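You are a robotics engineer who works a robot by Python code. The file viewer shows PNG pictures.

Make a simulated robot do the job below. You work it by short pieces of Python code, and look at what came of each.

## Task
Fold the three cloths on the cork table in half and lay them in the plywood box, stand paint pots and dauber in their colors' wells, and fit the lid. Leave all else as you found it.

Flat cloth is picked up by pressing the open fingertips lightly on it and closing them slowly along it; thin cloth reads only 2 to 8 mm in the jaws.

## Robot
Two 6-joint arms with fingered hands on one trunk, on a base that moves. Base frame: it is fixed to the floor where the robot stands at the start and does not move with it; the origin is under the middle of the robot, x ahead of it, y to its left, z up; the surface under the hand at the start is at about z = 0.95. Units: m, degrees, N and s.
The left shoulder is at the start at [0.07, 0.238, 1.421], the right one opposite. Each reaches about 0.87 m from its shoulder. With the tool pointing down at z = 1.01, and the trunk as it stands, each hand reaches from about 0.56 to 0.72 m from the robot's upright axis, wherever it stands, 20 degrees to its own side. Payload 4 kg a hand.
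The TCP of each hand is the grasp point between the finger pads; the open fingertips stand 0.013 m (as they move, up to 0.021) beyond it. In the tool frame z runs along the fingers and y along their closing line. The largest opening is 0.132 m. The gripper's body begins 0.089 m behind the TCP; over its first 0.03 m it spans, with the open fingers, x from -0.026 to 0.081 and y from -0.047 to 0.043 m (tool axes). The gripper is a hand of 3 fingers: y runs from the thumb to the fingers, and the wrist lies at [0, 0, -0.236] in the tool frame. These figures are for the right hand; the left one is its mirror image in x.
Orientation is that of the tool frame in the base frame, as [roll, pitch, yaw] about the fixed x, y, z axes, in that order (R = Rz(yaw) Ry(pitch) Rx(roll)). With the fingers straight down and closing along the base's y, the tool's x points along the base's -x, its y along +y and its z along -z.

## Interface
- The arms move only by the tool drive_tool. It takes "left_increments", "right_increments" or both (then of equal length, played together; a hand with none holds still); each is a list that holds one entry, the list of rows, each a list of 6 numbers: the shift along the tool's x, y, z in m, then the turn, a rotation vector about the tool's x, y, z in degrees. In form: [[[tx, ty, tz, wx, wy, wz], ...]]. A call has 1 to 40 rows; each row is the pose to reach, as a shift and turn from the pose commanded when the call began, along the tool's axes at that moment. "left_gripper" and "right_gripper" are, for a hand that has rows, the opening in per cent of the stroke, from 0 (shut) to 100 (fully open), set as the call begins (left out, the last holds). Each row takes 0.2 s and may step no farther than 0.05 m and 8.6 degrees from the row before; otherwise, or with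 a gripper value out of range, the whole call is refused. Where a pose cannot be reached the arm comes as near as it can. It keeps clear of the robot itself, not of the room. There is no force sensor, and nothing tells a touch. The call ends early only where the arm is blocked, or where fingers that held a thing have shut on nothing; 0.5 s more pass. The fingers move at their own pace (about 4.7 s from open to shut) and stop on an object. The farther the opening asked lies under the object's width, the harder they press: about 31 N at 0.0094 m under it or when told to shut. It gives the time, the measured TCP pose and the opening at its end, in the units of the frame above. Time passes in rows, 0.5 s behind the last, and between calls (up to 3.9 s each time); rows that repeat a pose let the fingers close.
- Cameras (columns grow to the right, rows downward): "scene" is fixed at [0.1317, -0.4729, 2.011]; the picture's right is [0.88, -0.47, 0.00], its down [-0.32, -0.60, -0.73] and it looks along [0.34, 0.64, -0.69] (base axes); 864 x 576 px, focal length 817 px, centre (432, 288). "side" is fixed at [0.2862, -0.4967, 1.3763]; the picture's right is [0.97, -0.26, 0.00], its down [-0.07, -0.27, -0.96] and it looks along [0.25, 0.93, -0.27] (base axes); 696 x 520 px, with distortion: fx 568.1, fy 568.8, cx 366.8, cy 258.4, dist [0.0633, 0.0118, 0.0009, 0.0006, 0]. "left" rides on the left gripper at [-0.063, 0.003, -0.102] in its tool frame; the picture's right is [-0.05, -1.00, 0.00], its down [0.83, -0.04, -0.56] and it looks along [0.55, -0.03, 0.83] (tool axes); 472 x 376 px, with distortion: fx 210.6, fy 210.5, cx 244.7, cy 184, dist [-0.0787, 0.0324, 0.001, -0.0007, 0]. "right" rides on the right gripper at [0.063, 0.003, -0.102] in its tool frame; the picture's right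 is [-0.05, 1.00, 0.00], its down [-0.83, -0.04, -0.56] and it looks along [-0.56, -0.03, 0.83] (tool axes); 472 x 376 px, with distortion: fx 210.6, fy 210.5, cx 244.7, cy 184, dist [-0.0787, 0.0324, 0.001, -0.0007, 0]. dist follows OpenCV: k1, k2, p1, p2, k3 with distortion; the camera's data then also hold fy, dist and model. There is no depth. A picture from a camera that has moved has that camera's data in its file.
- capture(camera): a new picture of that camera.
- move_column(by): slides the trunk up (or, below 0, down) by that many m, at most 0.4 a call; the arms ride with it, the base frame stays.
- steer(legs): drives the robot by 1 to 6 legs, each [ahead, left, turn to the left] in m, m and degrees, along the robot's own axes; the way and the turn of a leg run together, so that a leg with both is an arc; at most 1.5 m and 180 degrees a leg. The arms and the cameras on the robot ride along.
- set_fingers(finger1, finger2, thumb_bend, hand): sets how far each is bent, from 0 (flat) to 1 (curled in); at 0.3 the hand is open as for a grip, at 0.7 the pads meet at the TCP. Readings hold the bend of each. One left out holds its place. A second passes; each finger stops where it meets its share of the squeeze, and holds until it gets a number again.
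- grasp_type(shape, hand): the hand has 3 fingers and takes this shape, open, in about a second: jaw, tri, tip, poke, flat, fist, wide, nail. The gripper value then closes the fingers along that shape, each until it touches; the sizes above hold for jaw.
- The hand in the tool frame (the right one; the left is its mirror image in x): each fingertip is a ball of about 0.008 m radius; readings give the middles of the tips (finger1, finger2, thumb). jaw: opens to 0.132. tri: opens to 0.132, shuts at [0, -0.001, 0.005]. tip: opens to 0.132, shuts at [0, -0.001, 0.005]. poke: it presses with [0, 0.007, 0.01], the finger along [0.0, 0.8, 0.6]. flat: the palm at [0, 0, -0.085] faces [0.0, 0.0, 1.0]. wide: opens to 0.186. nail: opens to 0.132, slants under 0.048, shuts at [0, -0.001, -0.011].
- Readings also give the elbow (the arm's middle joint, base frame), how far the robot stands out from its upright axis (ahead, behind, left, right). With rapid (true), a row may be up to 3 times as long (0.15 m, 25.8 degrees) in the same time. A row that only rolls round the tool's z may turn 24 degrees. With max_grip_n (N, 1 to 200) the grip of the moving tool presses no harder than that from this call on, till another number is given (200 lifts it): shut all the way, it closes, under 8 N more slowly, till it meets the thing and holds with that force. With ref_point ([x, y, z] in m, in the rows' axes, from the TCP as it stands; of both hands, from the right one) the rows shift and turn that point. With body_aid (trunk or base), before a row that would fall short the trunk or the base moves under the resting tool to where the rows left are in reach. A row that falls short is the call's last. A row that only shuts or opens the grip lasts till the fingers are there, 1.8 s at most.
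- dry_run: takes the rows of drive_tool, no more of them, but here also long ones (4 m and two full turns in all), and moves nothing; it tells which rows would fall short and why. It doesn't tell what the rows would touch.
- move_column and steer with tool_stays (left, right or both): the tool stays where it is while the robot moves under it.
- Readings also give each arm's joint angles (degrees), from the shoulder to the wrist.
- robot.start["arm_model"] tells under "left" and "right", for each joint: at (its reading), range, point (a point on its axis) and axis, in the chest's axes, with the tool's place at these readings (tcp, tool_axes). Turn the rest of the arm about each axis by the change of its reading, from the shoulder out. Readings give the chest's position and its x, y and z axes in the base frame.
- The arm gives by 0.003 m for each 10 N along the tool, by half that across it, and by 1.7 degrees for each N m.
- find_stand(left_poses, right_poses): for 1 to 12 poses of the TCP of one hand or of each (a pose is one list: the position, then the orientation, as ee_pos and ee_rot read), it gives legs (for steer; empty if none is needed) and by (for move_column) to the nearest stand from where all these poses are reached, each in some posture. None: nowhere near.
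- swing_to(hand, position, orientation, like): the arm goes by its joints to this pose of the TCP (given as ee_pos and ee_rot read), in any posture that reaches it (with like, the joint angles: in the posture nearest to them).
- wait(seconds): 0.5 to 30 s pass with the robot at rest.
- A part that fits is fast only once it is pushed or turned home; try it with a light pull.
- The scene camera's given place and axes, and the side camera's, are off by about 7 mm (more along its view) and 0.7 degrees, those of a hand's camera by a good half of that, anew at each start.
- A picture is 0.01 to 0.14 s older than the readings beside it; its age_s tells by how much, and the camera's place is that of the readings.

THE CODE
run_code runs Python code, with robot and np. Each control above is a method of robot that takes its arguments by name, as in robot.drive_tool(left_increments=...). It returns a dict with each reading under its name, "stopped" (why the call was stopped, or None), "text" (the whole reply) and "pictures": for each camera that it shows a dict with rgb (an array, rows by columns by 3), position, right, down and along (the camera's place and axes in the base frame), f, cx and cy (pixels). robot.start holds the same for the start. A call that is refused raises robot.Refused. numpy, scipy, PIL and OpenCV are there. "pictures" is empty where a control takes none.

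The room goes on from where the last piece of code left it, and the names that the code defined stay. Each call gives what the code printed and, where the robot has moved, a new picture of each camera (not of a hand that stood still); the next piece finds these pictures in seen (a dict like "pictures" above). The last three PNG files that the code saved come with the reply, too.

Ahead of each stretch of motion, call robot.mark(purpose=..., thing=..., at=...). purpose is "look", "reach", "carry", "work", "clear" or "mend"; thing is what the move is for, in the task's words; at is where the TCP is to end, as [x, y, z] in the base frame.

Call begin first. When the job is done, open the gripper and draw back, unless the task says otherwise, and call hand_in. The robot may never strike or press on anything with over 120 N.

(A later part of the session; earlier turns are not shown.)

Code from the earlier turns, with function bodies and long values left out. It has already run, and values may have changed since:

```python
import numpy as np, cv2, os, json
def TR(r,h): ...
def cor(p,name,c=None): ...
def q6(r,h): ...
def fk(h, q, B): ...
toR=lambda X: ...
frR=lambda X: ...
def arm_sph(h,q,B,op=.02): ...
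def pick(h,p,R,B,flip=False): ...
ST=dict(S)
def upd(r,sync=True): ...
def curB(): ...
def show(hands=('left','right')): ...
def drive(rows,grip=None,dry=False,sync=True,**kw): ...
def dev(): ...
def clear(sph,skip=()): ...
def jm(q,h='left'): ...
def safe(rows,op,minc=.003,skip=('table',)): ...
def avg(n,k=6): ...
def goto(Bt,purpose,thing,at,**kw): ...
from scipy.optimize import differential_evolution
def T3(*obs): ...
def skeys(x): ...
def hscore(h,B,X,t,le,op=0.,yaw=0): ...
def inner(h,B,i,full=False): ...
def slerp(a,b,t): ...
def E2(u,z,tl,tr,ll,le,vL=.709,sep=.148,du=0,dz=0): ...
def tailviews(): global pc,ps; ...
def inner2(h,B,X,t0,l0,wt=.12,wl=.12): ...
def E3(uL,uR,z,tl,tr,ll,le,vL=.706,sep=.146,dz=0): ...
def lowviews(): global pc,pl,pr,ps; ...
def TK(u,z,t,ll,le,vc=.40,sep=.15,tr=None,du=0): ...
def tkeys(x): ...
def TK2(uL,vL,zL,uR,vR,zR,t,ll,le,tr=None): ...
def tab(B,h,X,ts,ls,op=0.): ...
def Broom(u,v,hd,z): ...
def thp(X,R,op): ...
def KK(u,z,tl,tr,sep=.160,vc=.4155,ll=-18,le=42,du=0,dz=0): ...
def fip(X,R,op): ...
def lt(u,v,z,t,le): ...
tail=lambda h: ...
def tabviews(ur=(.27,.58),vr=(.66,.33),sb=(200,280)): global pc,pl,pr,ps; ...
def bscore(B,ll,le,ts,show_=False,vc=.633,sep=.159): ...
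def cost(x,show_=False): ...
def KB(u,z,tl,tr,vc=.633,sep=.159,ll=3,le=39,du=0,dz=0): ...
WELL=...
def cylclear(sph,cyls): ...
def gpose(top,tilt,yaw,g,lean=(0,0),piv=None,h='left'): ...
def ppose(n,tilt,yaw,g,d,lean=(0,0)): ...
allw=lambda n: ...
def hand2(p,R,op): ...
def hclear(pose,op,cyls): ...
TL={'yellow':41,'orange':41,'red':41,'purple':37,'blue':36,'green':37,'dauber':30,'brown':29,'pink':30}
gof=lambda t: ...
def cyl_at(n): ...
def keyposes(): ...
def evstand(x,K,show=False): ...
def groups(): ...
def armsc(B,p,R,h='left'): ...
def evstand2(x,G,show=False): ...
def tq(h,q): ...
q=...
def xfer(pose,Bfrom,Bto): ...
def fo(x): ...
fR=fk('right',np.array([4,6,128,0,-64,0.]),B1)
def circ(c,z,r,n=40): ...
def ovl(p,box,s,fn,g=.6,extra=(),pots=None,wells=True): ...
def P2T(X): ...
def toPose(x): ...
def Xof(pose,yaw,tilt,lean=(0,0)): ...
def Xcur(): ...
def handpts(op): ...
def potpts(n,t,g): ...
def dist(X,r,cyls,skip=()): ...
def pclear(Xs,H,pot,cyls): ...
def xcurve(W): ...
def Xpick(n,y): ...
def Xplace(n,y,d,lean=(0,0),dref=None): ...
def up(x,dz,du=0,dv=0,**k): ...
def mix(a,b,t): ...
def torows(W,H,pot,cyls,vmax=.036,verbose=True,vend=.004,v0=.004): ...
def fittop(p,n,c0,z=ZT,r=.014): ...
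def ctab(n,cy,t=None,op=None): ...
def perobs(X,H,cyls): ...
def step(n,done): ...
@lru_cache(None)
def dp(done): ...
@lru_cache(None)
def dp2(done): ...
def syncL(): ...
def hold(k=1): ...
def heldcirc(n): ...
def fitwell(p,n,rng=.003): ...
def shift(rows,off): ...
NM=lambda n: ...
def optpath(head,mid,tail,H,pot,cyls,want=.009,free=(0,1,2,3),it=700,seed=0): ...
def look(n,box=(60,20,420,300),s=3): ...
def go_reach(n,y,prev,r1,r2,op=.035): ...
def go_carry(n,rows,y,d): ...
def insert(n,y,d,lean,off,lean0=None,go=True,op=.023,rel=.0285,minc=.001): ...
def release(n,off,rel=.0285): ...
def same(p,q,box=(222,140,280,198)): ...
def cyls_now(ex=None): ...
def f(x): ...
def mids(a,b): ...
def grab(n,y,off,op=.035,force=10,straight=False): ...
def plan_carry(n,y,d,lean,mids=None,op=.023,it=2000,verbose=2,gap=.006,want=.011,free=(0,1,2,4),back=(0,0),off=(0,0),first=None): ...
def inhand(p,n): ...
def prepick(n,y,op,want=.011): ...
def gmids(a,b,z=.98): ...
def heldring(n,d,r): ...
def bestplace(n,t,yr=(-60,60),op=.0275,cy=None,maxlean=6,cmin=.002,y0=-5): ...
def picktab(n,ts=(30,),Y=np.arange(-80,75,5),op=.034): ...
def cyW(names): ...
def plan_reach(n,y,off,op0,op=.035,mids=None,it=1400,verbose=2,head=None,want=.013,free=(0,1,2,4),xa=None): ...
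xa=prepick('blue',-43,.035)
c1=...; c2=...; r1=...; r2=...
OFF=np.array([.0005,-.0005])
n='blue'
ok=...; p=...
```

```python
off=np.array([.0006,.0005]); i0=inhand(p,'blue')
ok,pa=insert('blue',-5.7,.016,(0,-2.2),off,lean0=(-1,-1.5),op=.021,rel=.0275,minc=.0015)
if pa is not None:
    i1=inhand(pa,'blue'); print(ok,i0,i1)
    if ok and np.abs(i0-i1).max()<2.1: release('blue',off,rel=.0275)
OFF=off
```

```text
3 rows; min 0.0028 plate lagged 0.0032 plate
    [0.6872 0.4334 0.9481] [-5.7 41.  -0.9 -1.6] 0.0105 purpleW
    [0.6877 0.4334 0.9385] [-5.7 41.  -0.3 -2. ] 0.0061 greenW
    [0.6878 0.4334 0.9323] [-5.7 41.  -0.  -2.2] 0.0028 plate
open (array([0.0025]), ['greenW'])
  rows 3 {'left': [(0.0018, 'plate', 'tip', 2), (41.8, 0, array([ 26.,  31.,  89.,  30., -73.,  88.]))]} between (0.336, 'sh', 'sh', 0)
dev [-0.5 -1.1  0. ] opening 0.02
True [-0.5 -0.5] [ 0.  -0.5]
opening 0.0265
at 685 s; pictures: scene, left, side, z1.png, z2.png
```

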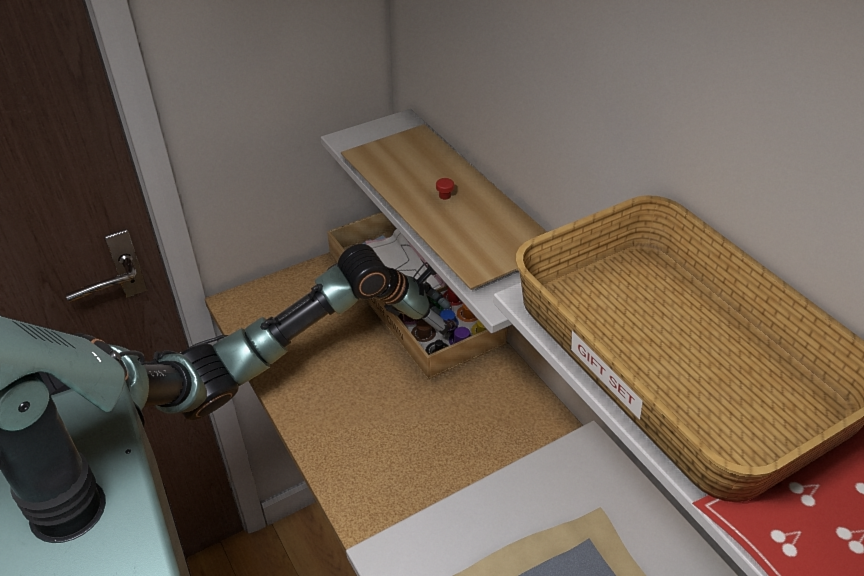

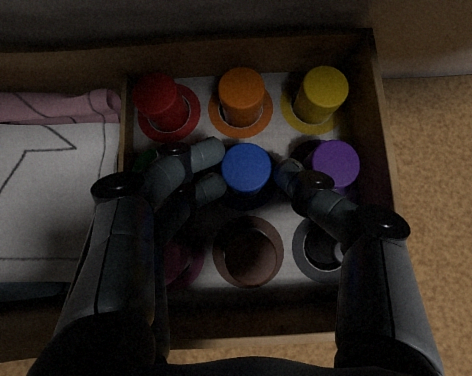

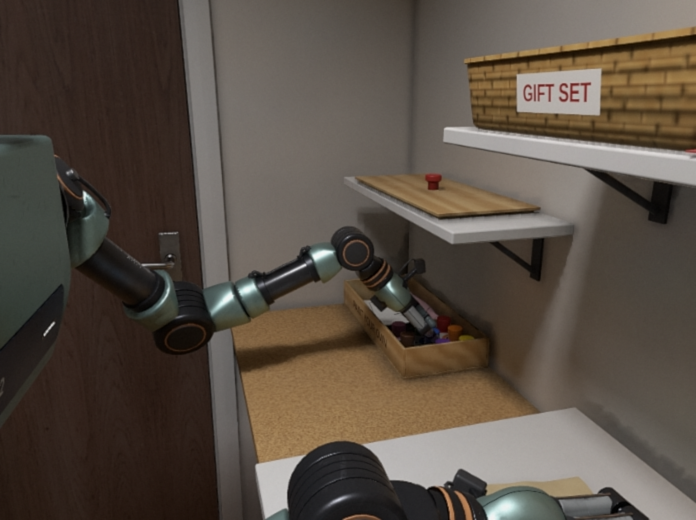

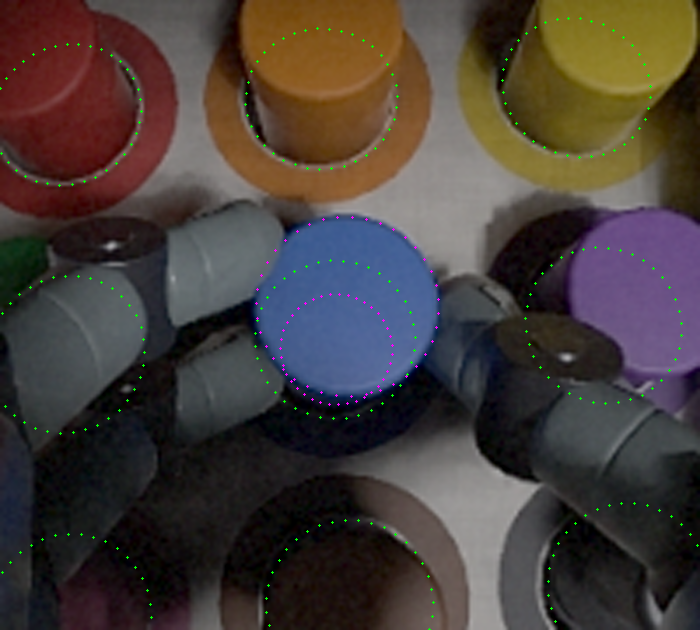

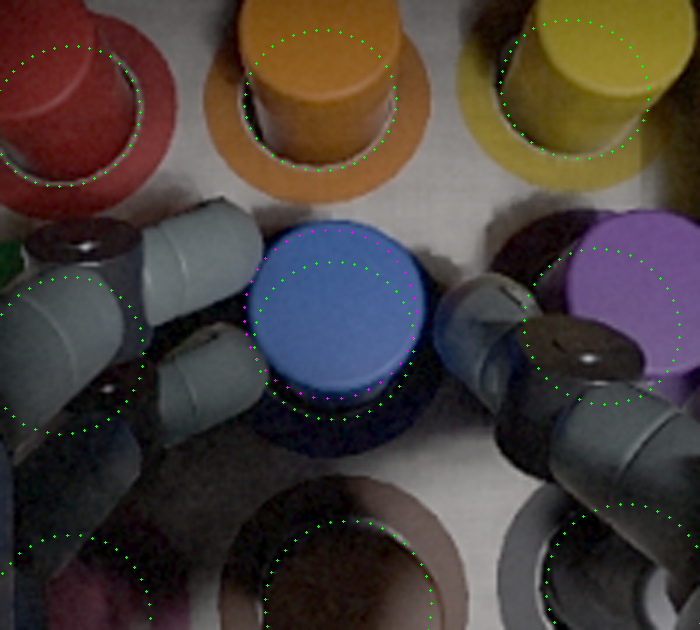

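```python
s=cor(avg('side',24),'side'); c_=cor(avg('scene',16),'scene')
KN=np.array([.6833,.4348])
ex=[circ(KN,1.2358,.015),circ(KN,1.2113,.009)]
ovl(s,(415,165,453,198),24,'z1.png',extra=ex,pots=[],wells=False,g=.7)
ovl(c_,(425,168,465,208),22,'z2.png',extra=ex,pots=[],wells=False,g=.7)
ovl(s,(335,160,585,255),5,'z3.png',extra=[],pots=[],wells=False,g=.8)
pS0,pC0=s,c_
```

```text
at 685 s; pictures: z1.png, z2.png, z3.png
```

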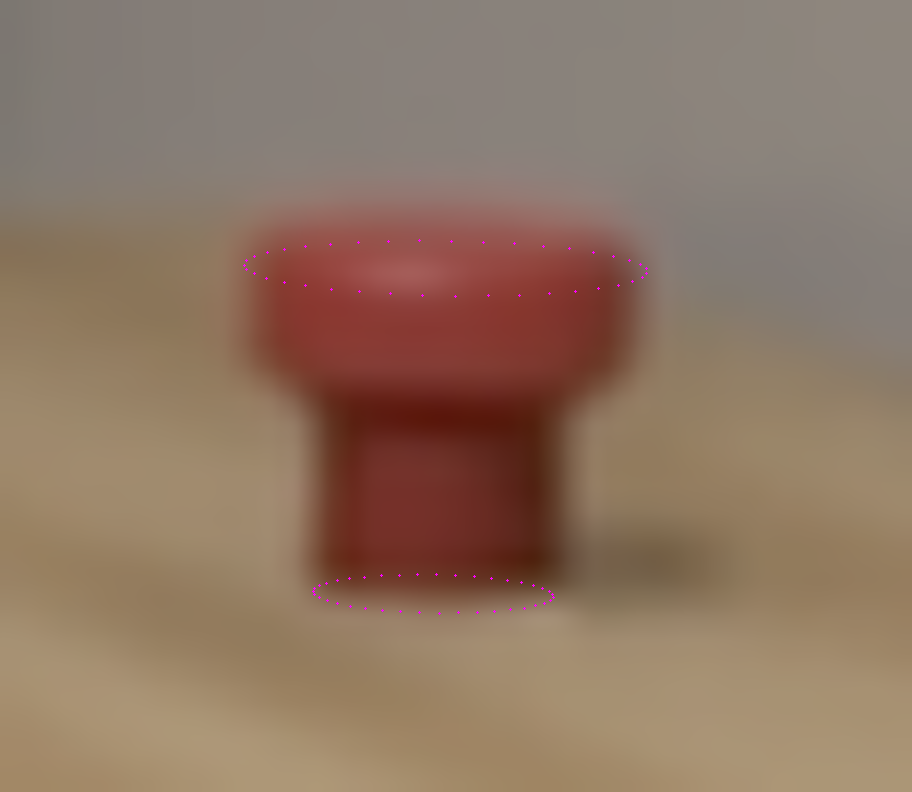

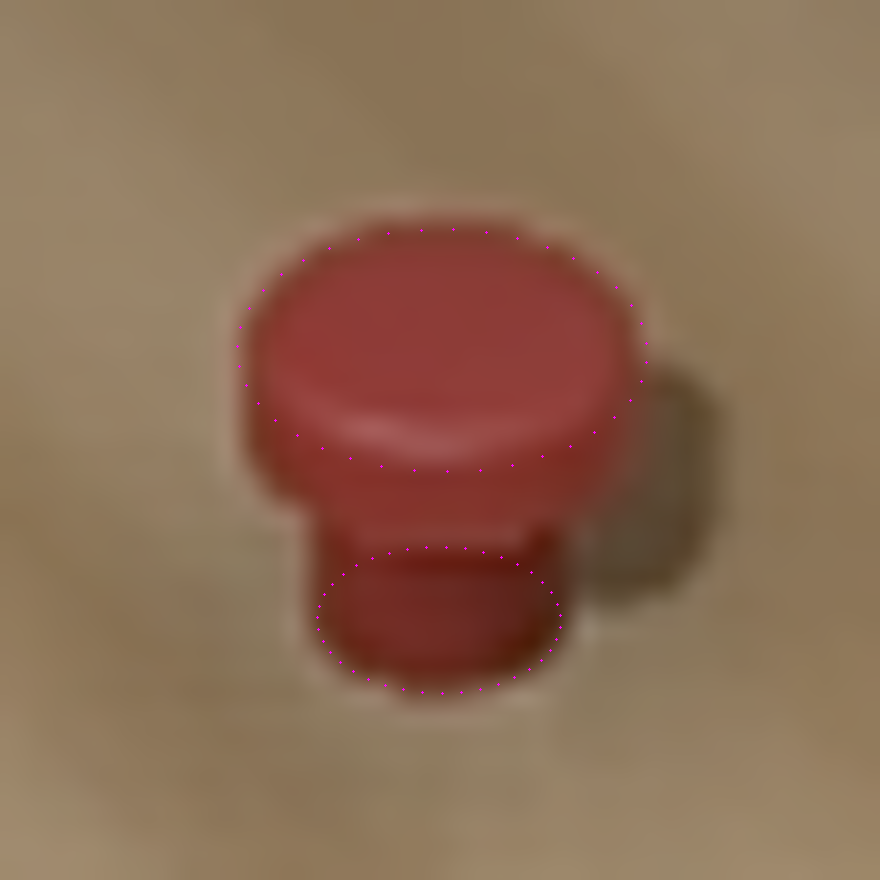

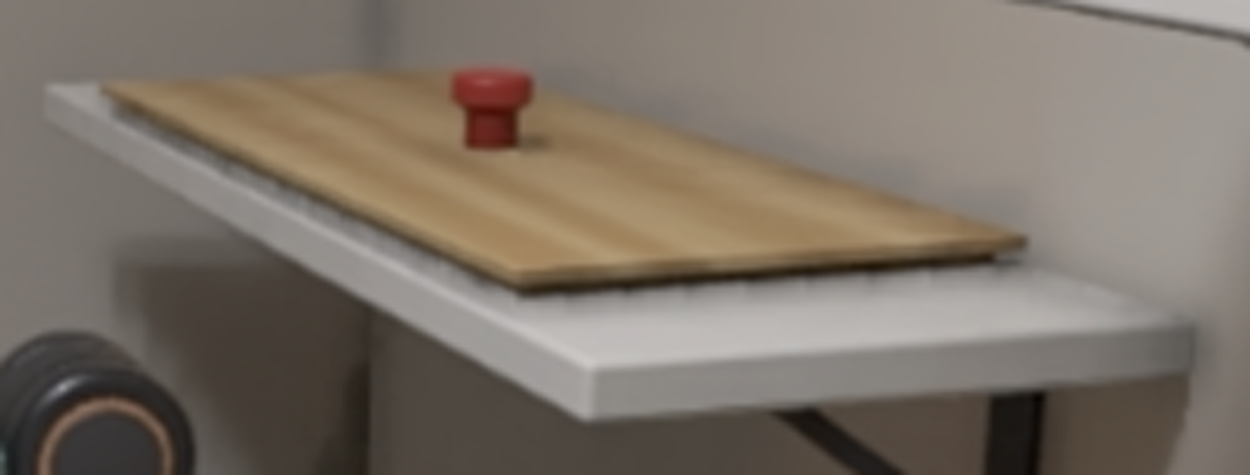

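```python
BC=curB(); ZL0=1.2113; ZG=.020; CB=np.array([.688,.5565]); ZL1=.9475
def XK(c,z,yaw,tilt):
    """hand state that has the knob's grip point at (c,z)"""
    x=np.r_[c,z,yaw,tilt,0,0]; x[:3]-=P2T(x)[1][0]@np.array([0,.0006,.0045]); return x
def lidkeys(yaw,t,e,vo=.46):
    return [('grip',XK(KN,ZL0+ZG,yaw,t)),('above',XK(KN-[.01,0],ZL0+ZG+.025,yaw,t)),('out',XK([.492,vo],ZL0+ZG+.012,yaw,t+e)),('low',XK([.492,vo+.03],1.15,yaw,t+e)),('in',XK([.60,.545],1.01,yaw,t)),('hover',XK(CB,ZL1+ZG+.012,yaw,t)),('set',XK(CB,ZL1+ZG-.008,yaw,t))]
def evlid(z,yaw,t,e,vo,show=False,B=None):
    B=(BC if B is None else B).copy(); B[3]=z; w=99
    for nm,x in lidkeys(yaw,t,e,vo):
        P=toPose(x); q=pick('left',*P,B)
        if q is None: return -99
        c=clear([s for s in arm_sph('left',q,B,.03) if s[2] not in('tip','finger')],('knob',)); w=min(w,jm(q),c[0]*800)
        if show: print(f'  {nm:6s}',q.round(0),round(jm(q),1),c)
    return w
for e in (0,8):
    rs=differential_evolution(lambda x:-evlid(x[0],x[1],x[2],e,x[3])+.15*(x[2]-40)+3*abs(x[0]-1.25),[(1.2,1.48),(-30,40),(38,48),(.42,.54)],seed=1,maxiter=30,popsize=10,polish=False)
    print(e,rs.x.round(3),evlid(rs.x[0],rs.x[1],rs.x[2],e,rs.x[3],True))
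```

```text
grip   [ 34.  17.  94.  -5. -91. 117.] 24.1 (0.0669, 'shelf', 'palm')
  above  [ 35.  18.  97.  -4. -95. 117.] 19.7 (0.092, 'shelf', 'palm')
  out    [ -4.  71. 135.  33. -89. 163.] 8.6 (0.1343, 'door', 'elbow')
  low    [-17.  65. 127.  21. -75. 162.] 9.7 (0.1142, 'shelf', 'cam')
  in     [  5.  32.  84.   7. -55. 128.] 33.2 (0.0295, 'shelf', 'cam')
  hover  [ 28.  24.  51.   2. -42. 118.] 16.5 (0.0108, 'shelf', 'wrist')
  set    [ 29.  23.  45.   1. -38. 118.] 13.4 (0.0213, 'shelf', 'wrist')
0 [ 1.479 28.904 42.127  0.464] 8.566052258100996
  grip   [ 33.  10.  93. -21. -89. 125.] 26.2 (0.0576, 'shelf', 'palm')
  above  [ 34.  11.  96. -20. -93. 123.] 22.0 (0.0826, 'shelf', 'palm')
  out    [ -7.  54. 136.   3. -95. 160.] 7.9 (0.1542, 'shelf', 'palm')
  low    [-18.  49. 126.  -6. -78. 163.] 8.8 (0.1275, 'shelf', 'cam')
  in     [  7.  25.  84. -11. -58. 142.] 29.8 (0.0339, 'shelf', 'cam')
  hover  [ 28.  19.  49. -18. -42. 140.] 15.6 (0.0098, 'shelf', 'wrist')
  set    [ 30.  19.  42. -21. -38. 143.] 12.2 (0.0234, 'shelf', 'wrist')
8 [ 1.479 39.955 47.403  0.496] 7.84
at 685 s; pictures: none, as the robot has not moved
```

```python
def evlid2(B,yaw,t,e,vo,show=False):
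    w=99
    for nm,x in lidkeys(yaw,t,e,vo):
        P=toPose(x); q=pick('left',*P,B)
        if q is None: return -99
        c=clear([s for s in arm_sph('left',q,B,.03) if s[2] not in('tip','finger')],('knob',)); w=min(w,jm(q),c[0]*1000,(50-q[1]))
        if show: print(f'  {nm:6s}',q.round(0),round(jm(q),1),c)
    return w
for e in (0,8):
    rs=differential_evolution(lambda x:-evlid2(Broom(*x[:4]),x[4],x[5],e,x[6])+.3*(x[5]-40),[(-.14,-.01),(.05,.34),(-15,25),(1.25,1.48),(-25,35),(38,46),(.42,.54)],seed=1,maxiter=45,popsize=10,polish=False)
    x=rs.x; print(e,x.round(3),evlid2(Broom(*x[:4]),x[4],x[5],e,x[6],True))
for e in (0,8):
    rs=differential_evolution(lambda x:-evlid2(np.r_[BC[:3],x[0]],x[1],x[2],e,x[3])+.3*(x[2]-40),[(1.25,1.48),(-25,35),(38,46),(.34,.54)],seed=1,maxiter=30,popsize=10,polish=False)
    x=rs.x; print('same base',e,x.round(3),evlid2(np.r_[BC[:3],x[0]],x[1],x[2],e,x[3],True))
```

```text
grip   [ 42.  -8.  87.   4. -90.  76.] 25.1 (0.0695, 'shelf', 'palm')
  above  [ 43.  -8.  90.   4. -94.  77.] 20.7 (0.0951, 'shelf', 'palm')
  out    [ 18.  30. 129.  40. -99.  97.] 15.4 (0.0871, 'door', 'elbow')
  low    [  4.  36. 122.  40. -79.  92.] 22.0 (0.0713, 'door', 'elbow')
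  in     [ 15.  10.  86.  24. -63.  69.] 34.0 (0.0288, 'shelf', 'cam')
  hover  [ 34.   7.  52.  25. -50.  60.] 17.2 (0.0158, 'shelf', 'wrist')
  set    [ 35.   7.  47.  27. -46.  57.] 14.4 (0.0233, 'shelf', 'wrist')
0 [ -0.012   0.215   9.161   1.454 -11.772  40.614   0.54 ] 14.342068928527105
  grip   [ 54.  -2.  76.   5. -89.  83.] 25.7 (0.0685, 'shelf', 'palm')
  above  [ 55.  -2.  79.   5. -93.  83.] 21.6 (0.0942, 'shelf', 'palm')
  out    [  25.   26.  130.   31. -100.  101.] 14.4 (0.0793, 'door', 'elbow')
  low    [  8.  35. 126.  33. -78. 102.] 18.0 (0.0312, 'door', 'elbow')
  in     [ 21.  15.  87.  22. -68.  79.] 34.6 (0.0293, 'shelf', 'cam')
  hover  [ 39.  12.  53.  23. -54.  69.] 17.6 (0.0203, 'shelf', 'wrist')
  set    [ 40.  12.  49.  24. -50.  67.] 15.4 (0.0284, 'shelf', 'wrist')
8 [ -0.09    0.276  -0.634   1.396 -13.026  41.215   0.514] 14.373016217512571
  grip   [ 34.  21.  94.   5. -92. 112.] 23.5 (0.0719, 'shelf', 'palm')
  above  [ 35.  22.  97.   6. -96. 112.] 19.1 (0.097, 'shelf', 'palm')
  out    [   8.   37.  138.   18. -108.  134.] 6.1 (0.1678, 'shelf', 'palm')
  low    [ -9.  43. 131.  15. -86. 140.] 13.3 (0.1108, 'shelf', 'cam')
  in     [  5.  35.  83.  18. -54. 118.] 32.7 (0.0274, 'shelf', 'cam')
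  hover  [ 29.  26.  50.  14. -43. 104.] 15.8 (0.0062, 'shelf', 'wrist')
  set    [ 30.  25.  43.  14. -38. 102.] 12.7 (0.0171, 'shelf', 'wrist')
same base 0 [ 1.479 21.458 39.19   0.396] 6.133755357570664
  grip   [ 35.  17.  93.  -5. -92. 118.] 22.7 (0.0692, 'shelf', 'palm')
  above  [ 36.  17.  96.  -4. -97. 117.] 18.3 (0.0942, 'shelf', 'palm')
  out    [  -0.   40.  139.    6. -101.  142.] 4.6 (0.1639, 'shelf', 'palm')
  low    [-14.  43. 130.   1. -81. 149.] 13.7 (0.1236, 'shelf', 'cam')
  in     [  7.  31.  84.   7. -57. 128.] 32.9 (0.0283, 'shelf', 'cam')
  hover  [ 29.  23.  50.   2. -44. 119.] 15.9 (0.0046, 'shelf', 'wrist')
  set    [ 31.  22.  44.   1. -39. 119.] 12.8 (0.0148, 'shelf', 'wrist')
same base 8 [ 1.48  30.151 40.798  0.433] 4.587643749257751
at 685 s; pictures: none, as the robot has not moved
```

```python
BL=Broom(-.04,.235,4,1.43); YL=-10; TLD=41
print(evlid2(BL,YL,TLD,3,.525,True))
syncL(); x0=Xcur(); xw=np.r_[.535,.435,1.05,YL,48,0,0]
cy=cyls_now(); H0=handpts(.0265); xs=x0.copy(); xs[:2]-=OFF
W=optpath([xs],[up(xs,.013,-.002),up(xs,.042,-.022,tilt=43),np.r_[.60,.435,1.015,-8,46,0,0]],[xw],H0,None,cy,want=.015,it=1200,free=(0,2,4))
rows,c=torows(W,H0,None,cy,verbose=2); rows=shift(rows,OFF); print(safe(rows,.027,minc=.001,skip=()))
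Bm=BL.copy(); Bm[3]=BC[3]; Pw=rows['left'][-1]; qR=q6(ST,'right')
for f in np.linspace(0,1,6):
    B=BC+(Bm-BC)*f; q=pick('left',*Pw,B); print(round(f,1),q.round(0),round(jm(q),1),clear(arm_sph('left',q,B,.03)),clear(arm_sph('right',qR,B,.021)))
fR=fk('right',qR,Bm); print(toR(fR['p']).round(3))
for z in np.linspace(Bm[3],BL[3],5):
    B=BL.copy(); B[3]=z; qr=pick('right',fR['p'],fR['R'],B); print(round(z,2),clear(arm_sph('left',q,B,.03)),qr.round(0),round(jm(qr,'right'),1),clear(arm_sph('right',qr,B,.021)))
```

```text
grip   [ 45.  -4.  86.   3. -91.  82.] 23.9 (0.0689, 'shelf', 'palm')
  above  [ 47.  -4.  89.   3. -95.  82.] 19.5 (0.0946, 'shelf', 'palm')
  out    [ 19.  32. 132.  37. -99. 104.] 12.1 (0.0731, 'door', 'elbow')
  low    [  3.  40. 127.  37. -77. 103.] 17.5 (0.0422, 'door', 'elbow')
  in     [ 15.  14.  90.  22. -65.  78.] 35.8 (0.0292, 'shelf', 'cam')
  hover  [ 33.  11.  58.  23. -53.  68.] 19.9 (0.02, 'shelf', 'wrist')
  set    [ 34.  10.  53.  24. -49.  66.] 17.7 (0.0279, 'shelf', 'wrist')
10.357023453531433
11 rows; min -0.0024 blueW lagged -0.0024 blueW
    [0.685  0.432  0.9387] [-5.9 41.3 -0.2 -2.2] -0.001 blueW
    [0.6818 0.432  0.9449] [-5.9 41.5 -0.2 -2.2] 0.0006 blueW
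    [0.678  0.432  0.9508] [-5.9 41.8 -0.2 -2.2] 0.0033 blueW
    [0.6691 0.432  0.9597] [-5.9 42.2 -0.2 -2.2] 0.0128 brownW
    [0.651  0.4322 0.9732] [-6.  43.  -0.2 -2. ] 0.0181 brownW
    [0.6242 0.4338 0.9914] [-6.9 44.2 -0.1 -0.9] 0.0321 bfront
    [0.5951 0.435  1.0105] [-7.9 45.5 -0.  -0. ] 0.0378 shelf
    [0.5714 0.435  1.0263] [-8.7 46.5  0.   0. ] 0.0425 shelf
    [0.5534 0.435  1.038 ] [-9.3 47.3  0.   0. ] 0.0544 shelf
    [0.5413 0.435  1.0459] [-9.8 47.7  0.   0. ] 0.0648 shelf
    [0.535 0.435 1.05 ] [-10.  48.   0.   0.] 0.0708 shelf
  NO IK left 8
DRY left hand would fall short: row 9, 10, 11 (row 9: the arm can't take that pose from this posture; short by 0.016 m and 1.0 degrees; the last pose is in reach with the trunk moved by 0.15 m; with body_aid the robot looks for a place from which the rows are in reach)
left fingertips at the last pose, as now bent (base frame): [[0.533, 0.478, 1.055], [0.516, 0.479, 1.038], [0.518, 0.434, 1.048]]
TOO CLOSE -1
False
Traceback (most recent call last):
  File "code355", line 9, in <module>
    B=BC+(Bm-BC)*f; q=pick('left',*Pw,B); print(round(f,1),q.round(0),round(jm(q),1),clear(arm_sph('left',q,B,.03)),clear(arm_sph('right',qR,B,.021)))
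                                                           ^^^^^^^
AttributeError: 'NoneType' object has no attribute 'round'
at 685 s; pictures: scene, side
```

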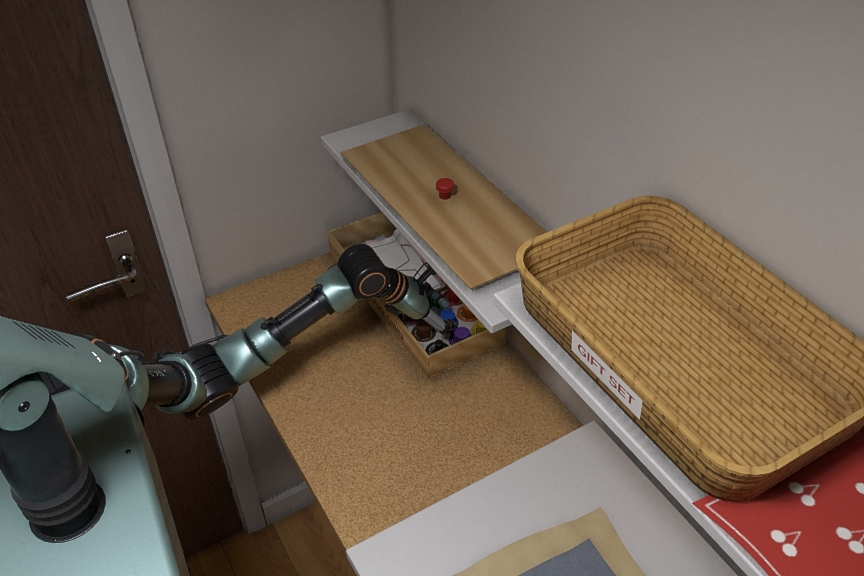

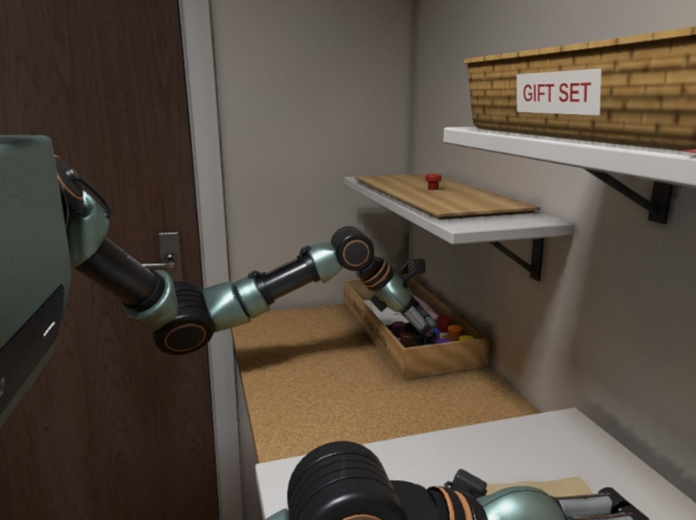

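```python
xw=np.r_[.625,.44,1.0,YL,44,0,0]
W=optpath([xs],[up(xs,.013,-.002),up(xs,.038,-.02,tilt=42,yaw=-7)],[xw],H0,None,cy,want=.015,it=800,free=(0,2,4))
rows,c=torows(W,H0,None,cy,verbose=2); rows=shift(rows,OFF); ok=safe(rows,.027,minc=.001,skip=())
Pw=rows['left'][-1]; PR=TR(ST,'right'); Bu=BC.copy(); Bu[3]=BL[3]
for z in np.linspace(BC[3],BL[3],4):
    B=BC.copy(); B[3]=z; q=pick('left',*Pw,B); qr=pick('right',*PR,B); print(round(z,2),q.round(0),round(jm(q),1),clear(arm_sph('left',q,B,.03)),qr.round(0),round(jm(qr,'right'),1),clear(arm_sph('right',qr,B,.021)))
for f in np.linspace(0,1,5):
    B=Bu+(BL-Bu)*f; q=pick('left',*Pw,B); print(round(f,1),q.round(0),round(jm(q),1),clear(arm_sph('left',q,B,.03)),clear(arm_sph('right',qr,B,.021)),toR(fk('right',qr,B)['p']).round(3))
if ok:
    robot.mark(purpose='clear',thing=NM('blue'),at=[float(v) for v in Pw[0]])
    r=drive(rows,sync=False); dev(); pB1=cor(avg('left',16),'left'); ovl(pB1,(0,0,472,260),2.8,'z1.png',g=.5,pots=[],extra=[circ(WELL[m],.937,.014 if m!='dauber' else .007) for m in WELL],wells=False)
```

```text
8 rows; min -0.0024 blueW lagged -0.0024 blueW
    [0.6854 0.432  0.9386] [-5.9 41.4 -0.2 -2.2] -0.0012 blueW
    [0.682  0.432  0.9444] [-6.1 41.6 -0.2 -2.2] 0.0005 blueW
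    [0.6776 0.432  0.9496] [-6.5 41.8 -0.2 -2.2] 0.0031 blueW
    [0.6699 0.432  0.9583] [-7.1 42.2 -0.2 -2.2] 0.0114 blueW
    [0.6554 0.4337 0.973 ] [-8.1 42.8 -0.2 -1.7] 0.0189 brownW
    [0.6405 0.4366 0.9865] [-9.  43.4 -0.1 -0.9] 0.0313 brownW
    [0.6303 0.4388 0.9954] [-9.7 43.8 -0.  -0.3] 0.0387 bfront
    [0.625 0.44  1.   ] [-10.  44.  -0.   0.] 0.0405 bfront
  rows 8 {'left': [(0.0081, 'plate', 'tip', 0), (38.8, 7, array([ 15.,  49., 105.,  48., -71.,  97.]))]} between (0.336, 'sh', 'sh', 0)
1.25 [ 15.  49. 105.  48. -71.  97.] 38.8 (0.0399, 'bfront', 'tip') [  4.   7. 128.   1. -63.   0.] 16.3 (0.0401, 'white', 'finger')
1.31 [ 10.  45. 102.  45. -64.  93.] 41.8 (0.0399, 'bfront', 'tip') [ -2.   6. 122.  -1. -52.   0.] 22.2 (0.0401, 'white', 'finger')
1.37 [  7.  39.  96.  41. -58.  88.] 38.9 (0.0399, 'bfront', 'tip') [ -6.   5. 114.  -2. -40.   0.] 30.0 (0.0401, 'white', 'finger')
1.43 [  6.  34.  88.  40. -51.  82.] 35.0 (0.0399, 'bfront', 'tip') [ -7.   4. 104.  -3. -29.   1.] 39.5 (0.0401, 'white', 'finger')
0.0 [  6.  34.  88.  40. -51.  82.] 35.0 (0.0399, 'bfront', 'tip') (0.0401, 'white', 'finger') [ 0.559 -0.246  1.033]
0.2 [ 10.  25.  89.  31. -55.  81.] 35.5 (0.0399, 'bfront', 'tip') (0.0401, 'white', 'finger') [ 0.561 -0.188  1.033]
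0.5 [ 13.  15.  89.  22. -58.  80.] 35.3 (0.0399, 'bfront', 'tip') (0.0401, 'white', 'finger') [ 0.563 -0.13   1.033]
0.8 [ 15.   6.  87.  14. -59.  78.] 34.6 (0.0399, 'bfront', 'tip') (0.0401, 'white', 'finger') [ 0.564 -0.072  1.033]
1.0 [ 18.  -3.  84.   7. -59.  77.] 23.3 (0.0399, 'bfront', 'tip') (0.0401, 'white', 'finger') [ 0.565 -0.013  1.033]
   left meas-cmd mm [-0.2 -0.4 -0.4] deg [0.3 0.4 0.4] tips [[0.6407, 0.4598, 1.0046], [0.6236, 0.4623, 0.9877], [0.6243, 0.4169, 0.9967]]
   right meas-cmd mm [-0.1  2.3  0.6] deg [-0.1  0.   0.1] tips [[0.5709, -0.2328, 1.0467], [0.5684, -0.2575, 1.0497], [0.555, -0.2484, 1.0145]]
at 687 s; pictures: scene, left, side, z1.png
```

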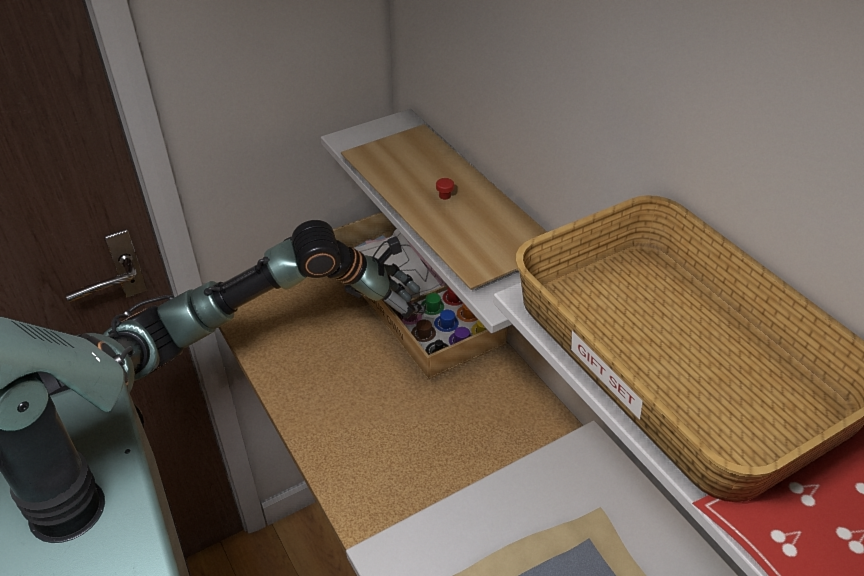

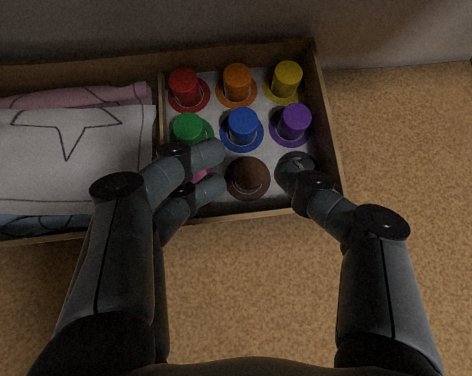

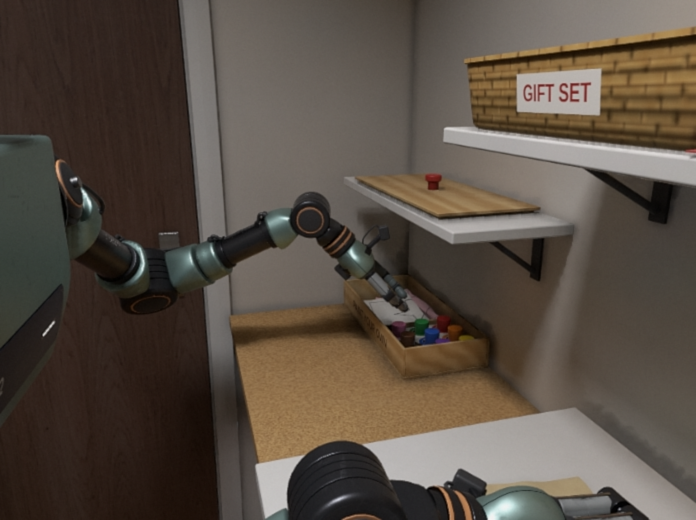

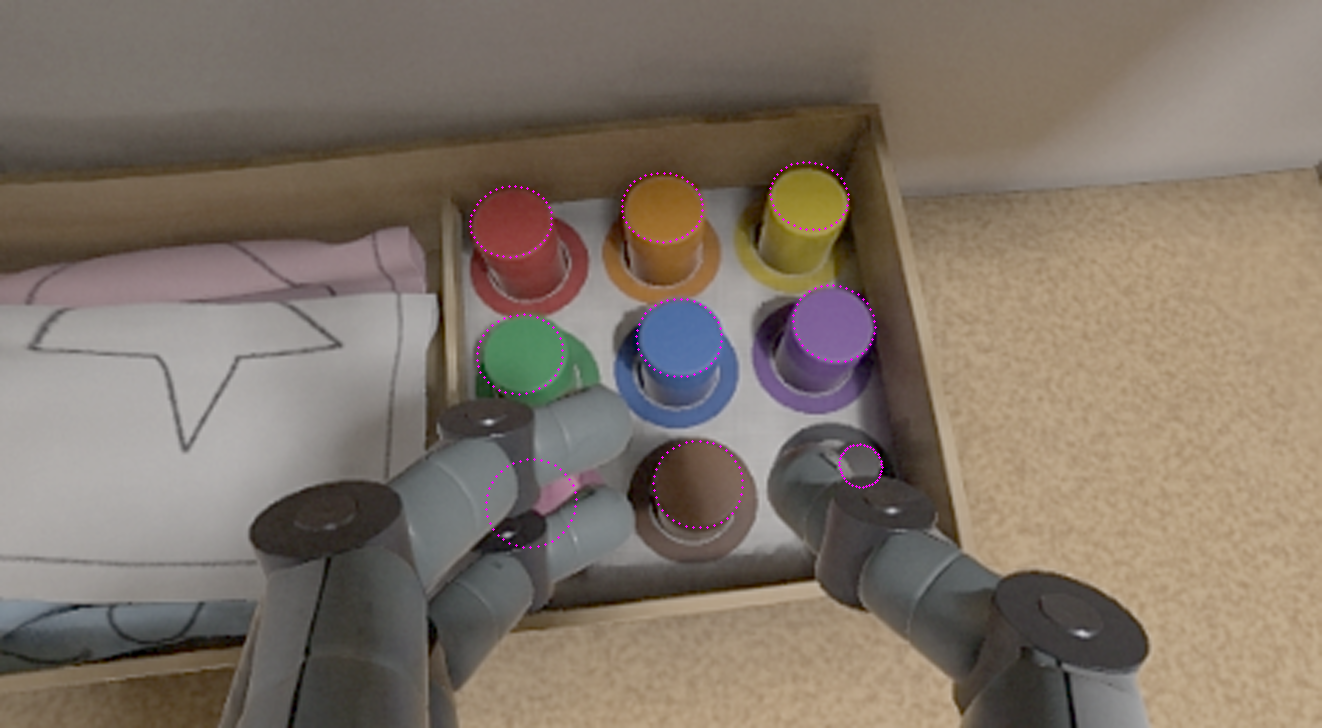

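```python
at=[float(v) for v in toPose(XK(KN,ZL0+ZG,YL,TLD))[0]]
robot.mark(purpose='reach',thing='lid',at=at)
r=robot.move_column(by=float(BL[3]-curB()[3]),tool_stays='both'); upd(r); print(r['stopped'],curB())
if not r['stopped']:
    r=goto(BL,'reach','lid',at,tool_stays='left'); show(); print(curB(),BL)
    pB2=cor(avg('left',16),'left')
```

```text
None [-0.0185  0.0651 -2.2006  1.4292]
leg [-0.0295580348162622, 0.16841978728369014, 6.200616386009232]
t 694.2 stopped None base [-0.0539, 0.2321, 3.6] chest [-0.0489  0.2327  3.6578  1.4292]
  left room [0.6282 0.4365 0.9999] z-axis [ 0.68  -0.125 -0.723] y-axis [ 0.178  0.984 -0.003] open 0.0273 q [ 18.1  -2.7  84.2   6.5 -59.3  77.3] tips [[-0.012, 0.022, 0.0046], [0.0122, 0.0215, 0.0049], [-0.0001, -0.0231, 0.004]]
  right room [ 0.564  -0.0171  1.0332] z-axis [ 0.93  -0.02  -0.368] y-axis [0.368 0.101 0.924] open 0.0211 q [ -6.8   3.8 104.6  -2.7 -29.4   0.7] tips [[0.0129, 0.0177, 0.005], [-0.0121, 0.0179, 0.0044], [-0.0005, -0.0191, 0.0039]]
[-0.0489  0.2327  3.6578  1.4292] [-0.0498  0.2331  4.      1.43  ]
at 694 s; pictures: scene, right, left, side
```

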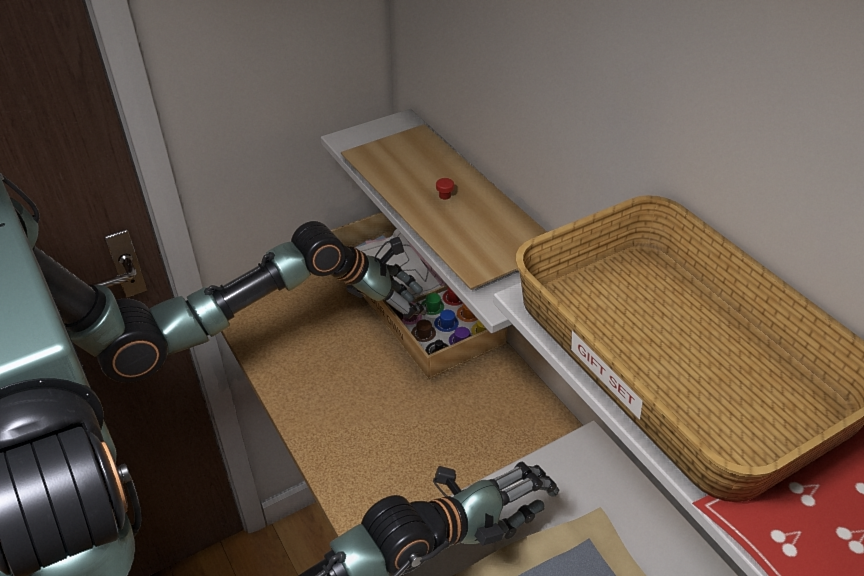

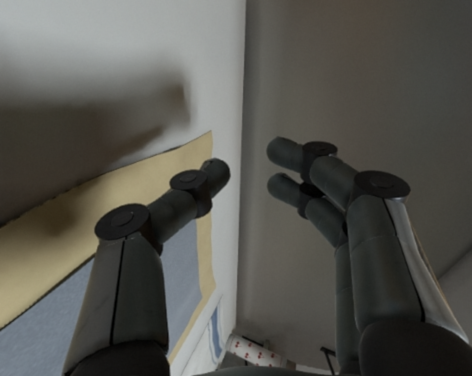

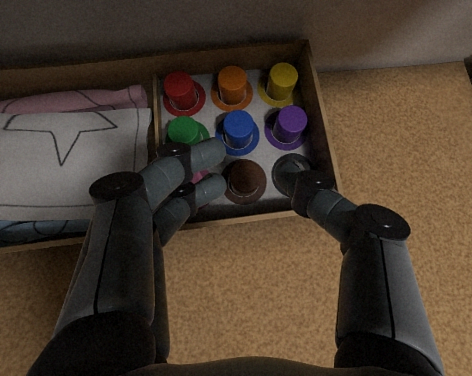

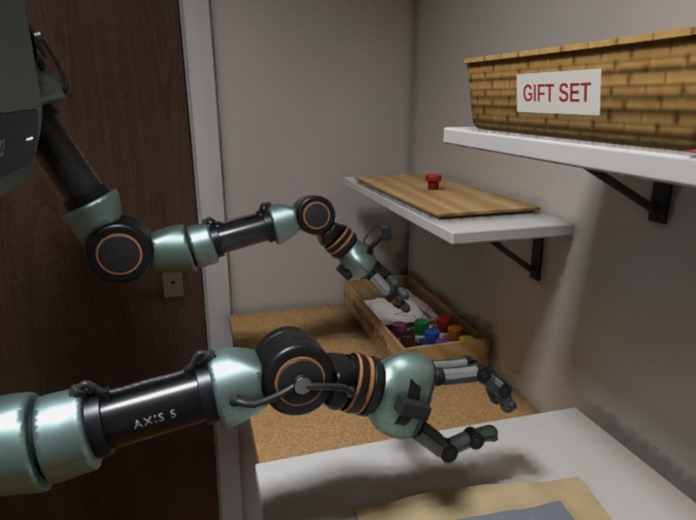

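```python
syncL(); x0=Xcur(); xg=XK(KN,ZL0+ZG,YL,TLD); xa=up(xg,.024,-.016*np.cos(np.radians(YL)),-.016*np.sin(np.radians(YL)))
H=handpts(.042); cy=cyls_now()
W=optpath([x0],[np.r_[.565,.44,1.06,YL,45,0,0],np.r_[.54,.442,1.17,YL,47,0,0],np.r_[.58,.442,1.255,YL,44,0,0]],[xa],H,None,cy,want=.022,it=1600,free=(0,2))
rows,c=torows(W,H,None,cy,verbose=2,vmax=.04); ok=safe(rows,.042,minc=.006,skip=())
if ok and c>.008:
    robot.mark(purpose='reach',thing='lid',at=[float(v) for v in toPose(xg)[0]])
    r=drive(rows,{'left':.042},sync=False); dev(); pK=cor(avg('left',12),'left')
    print('knob',fittop(pK,'k',KN,1.2358,.0147))
    ovl(pK,(0,0,472,376),2.6,'z1.png',g=.7,pots=[],wells=False,extra=[circ(KN,1.2358,.0147)])
    pS1=cor(avg('side',16),'side'); pC1=cor(avg('scene',12),'scene')
```

```text
14 rows; min 0.0113 knob lagged 0.0115 knob
    [0.6207 0.4369 1.0043] [-10.2  43.8   0.    0.1] 0.0377 shelf
    [0.6059 0.4378 1.0148] [-10.1  44.1   0.    0.1] 0.0285 shelf
    [0.5861 0.439  1.0342] [-10.   44.5   0.    0. ] 0.0221 shelf
    [0.5677 0.4401 1.0659] [-10.   45.1   0.    0. ] 0.0311 shelf
    [0.5565 0.4409 1.1034] [-10.   45.8   0.    0. ] 0.0441 shelf
    [0.5483 0.4415 1.1416] [-10.   46.4   0.    0. ] 0.0334 shelf
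    [0.5427 0.4419 1.1787] [-10.   46.8   0.    0. ] 0.0228 shelf
    [0.5436 0.442  1.216 ] [-10.   46.8   0.    0. ] 0.0226 shelf
    [0.5646 0.442  1.2455] [-10.   45.3   0.    0. ] 0.0235 shelf
    [0.5955 0.4419 1.2571] [-10.   43.6   0.    0. ] 0.0224 shelf
    [0.6228 0.4405 1.2582] [-10.   42.4   0.    0. ] 0.0236 shelf
    [0.6434 0.4391 1.2586] [-10.   41.7   0.    0. ] 0.0214 knob
    [0.6573 0.438  1.2587] [-10.   41.2   0.    0. ] 0.0143 knob
    [0.6645 0.4375 1.2587] [-10.  41.   0.   0.] 0.0113 knob
  rows 14 {'left': [(0.0097, 'knob', 'tip', 13), (7.3, 6, array([ 15.,  -3., 123.,   5., -91.,  81.]))]} between (0.3213, 'finger', 'cam', 3)
   left meas-cmd mm [-0.2  0.9  0.1] deg [-0.1 -0.1 -0.3] tips [[0.6814, 0.4644, 1.2626], [0.6637, 0.4679, 1.2474], [0.6621, 0.408, 1.2556]]
   right meas-cmd mm [-0.1  0.2  0.2] deg [0. 0. 0.] tips [[0.5748, -0.0024, 1.0466], [0.5748, -0.0272, 1.0496], [0.5605, -0.0194, 1.0144]]
knob (array([0.6838, 0.4338]), 0.9)
at 698 s; pictures: scene, left, side, z1.png
```

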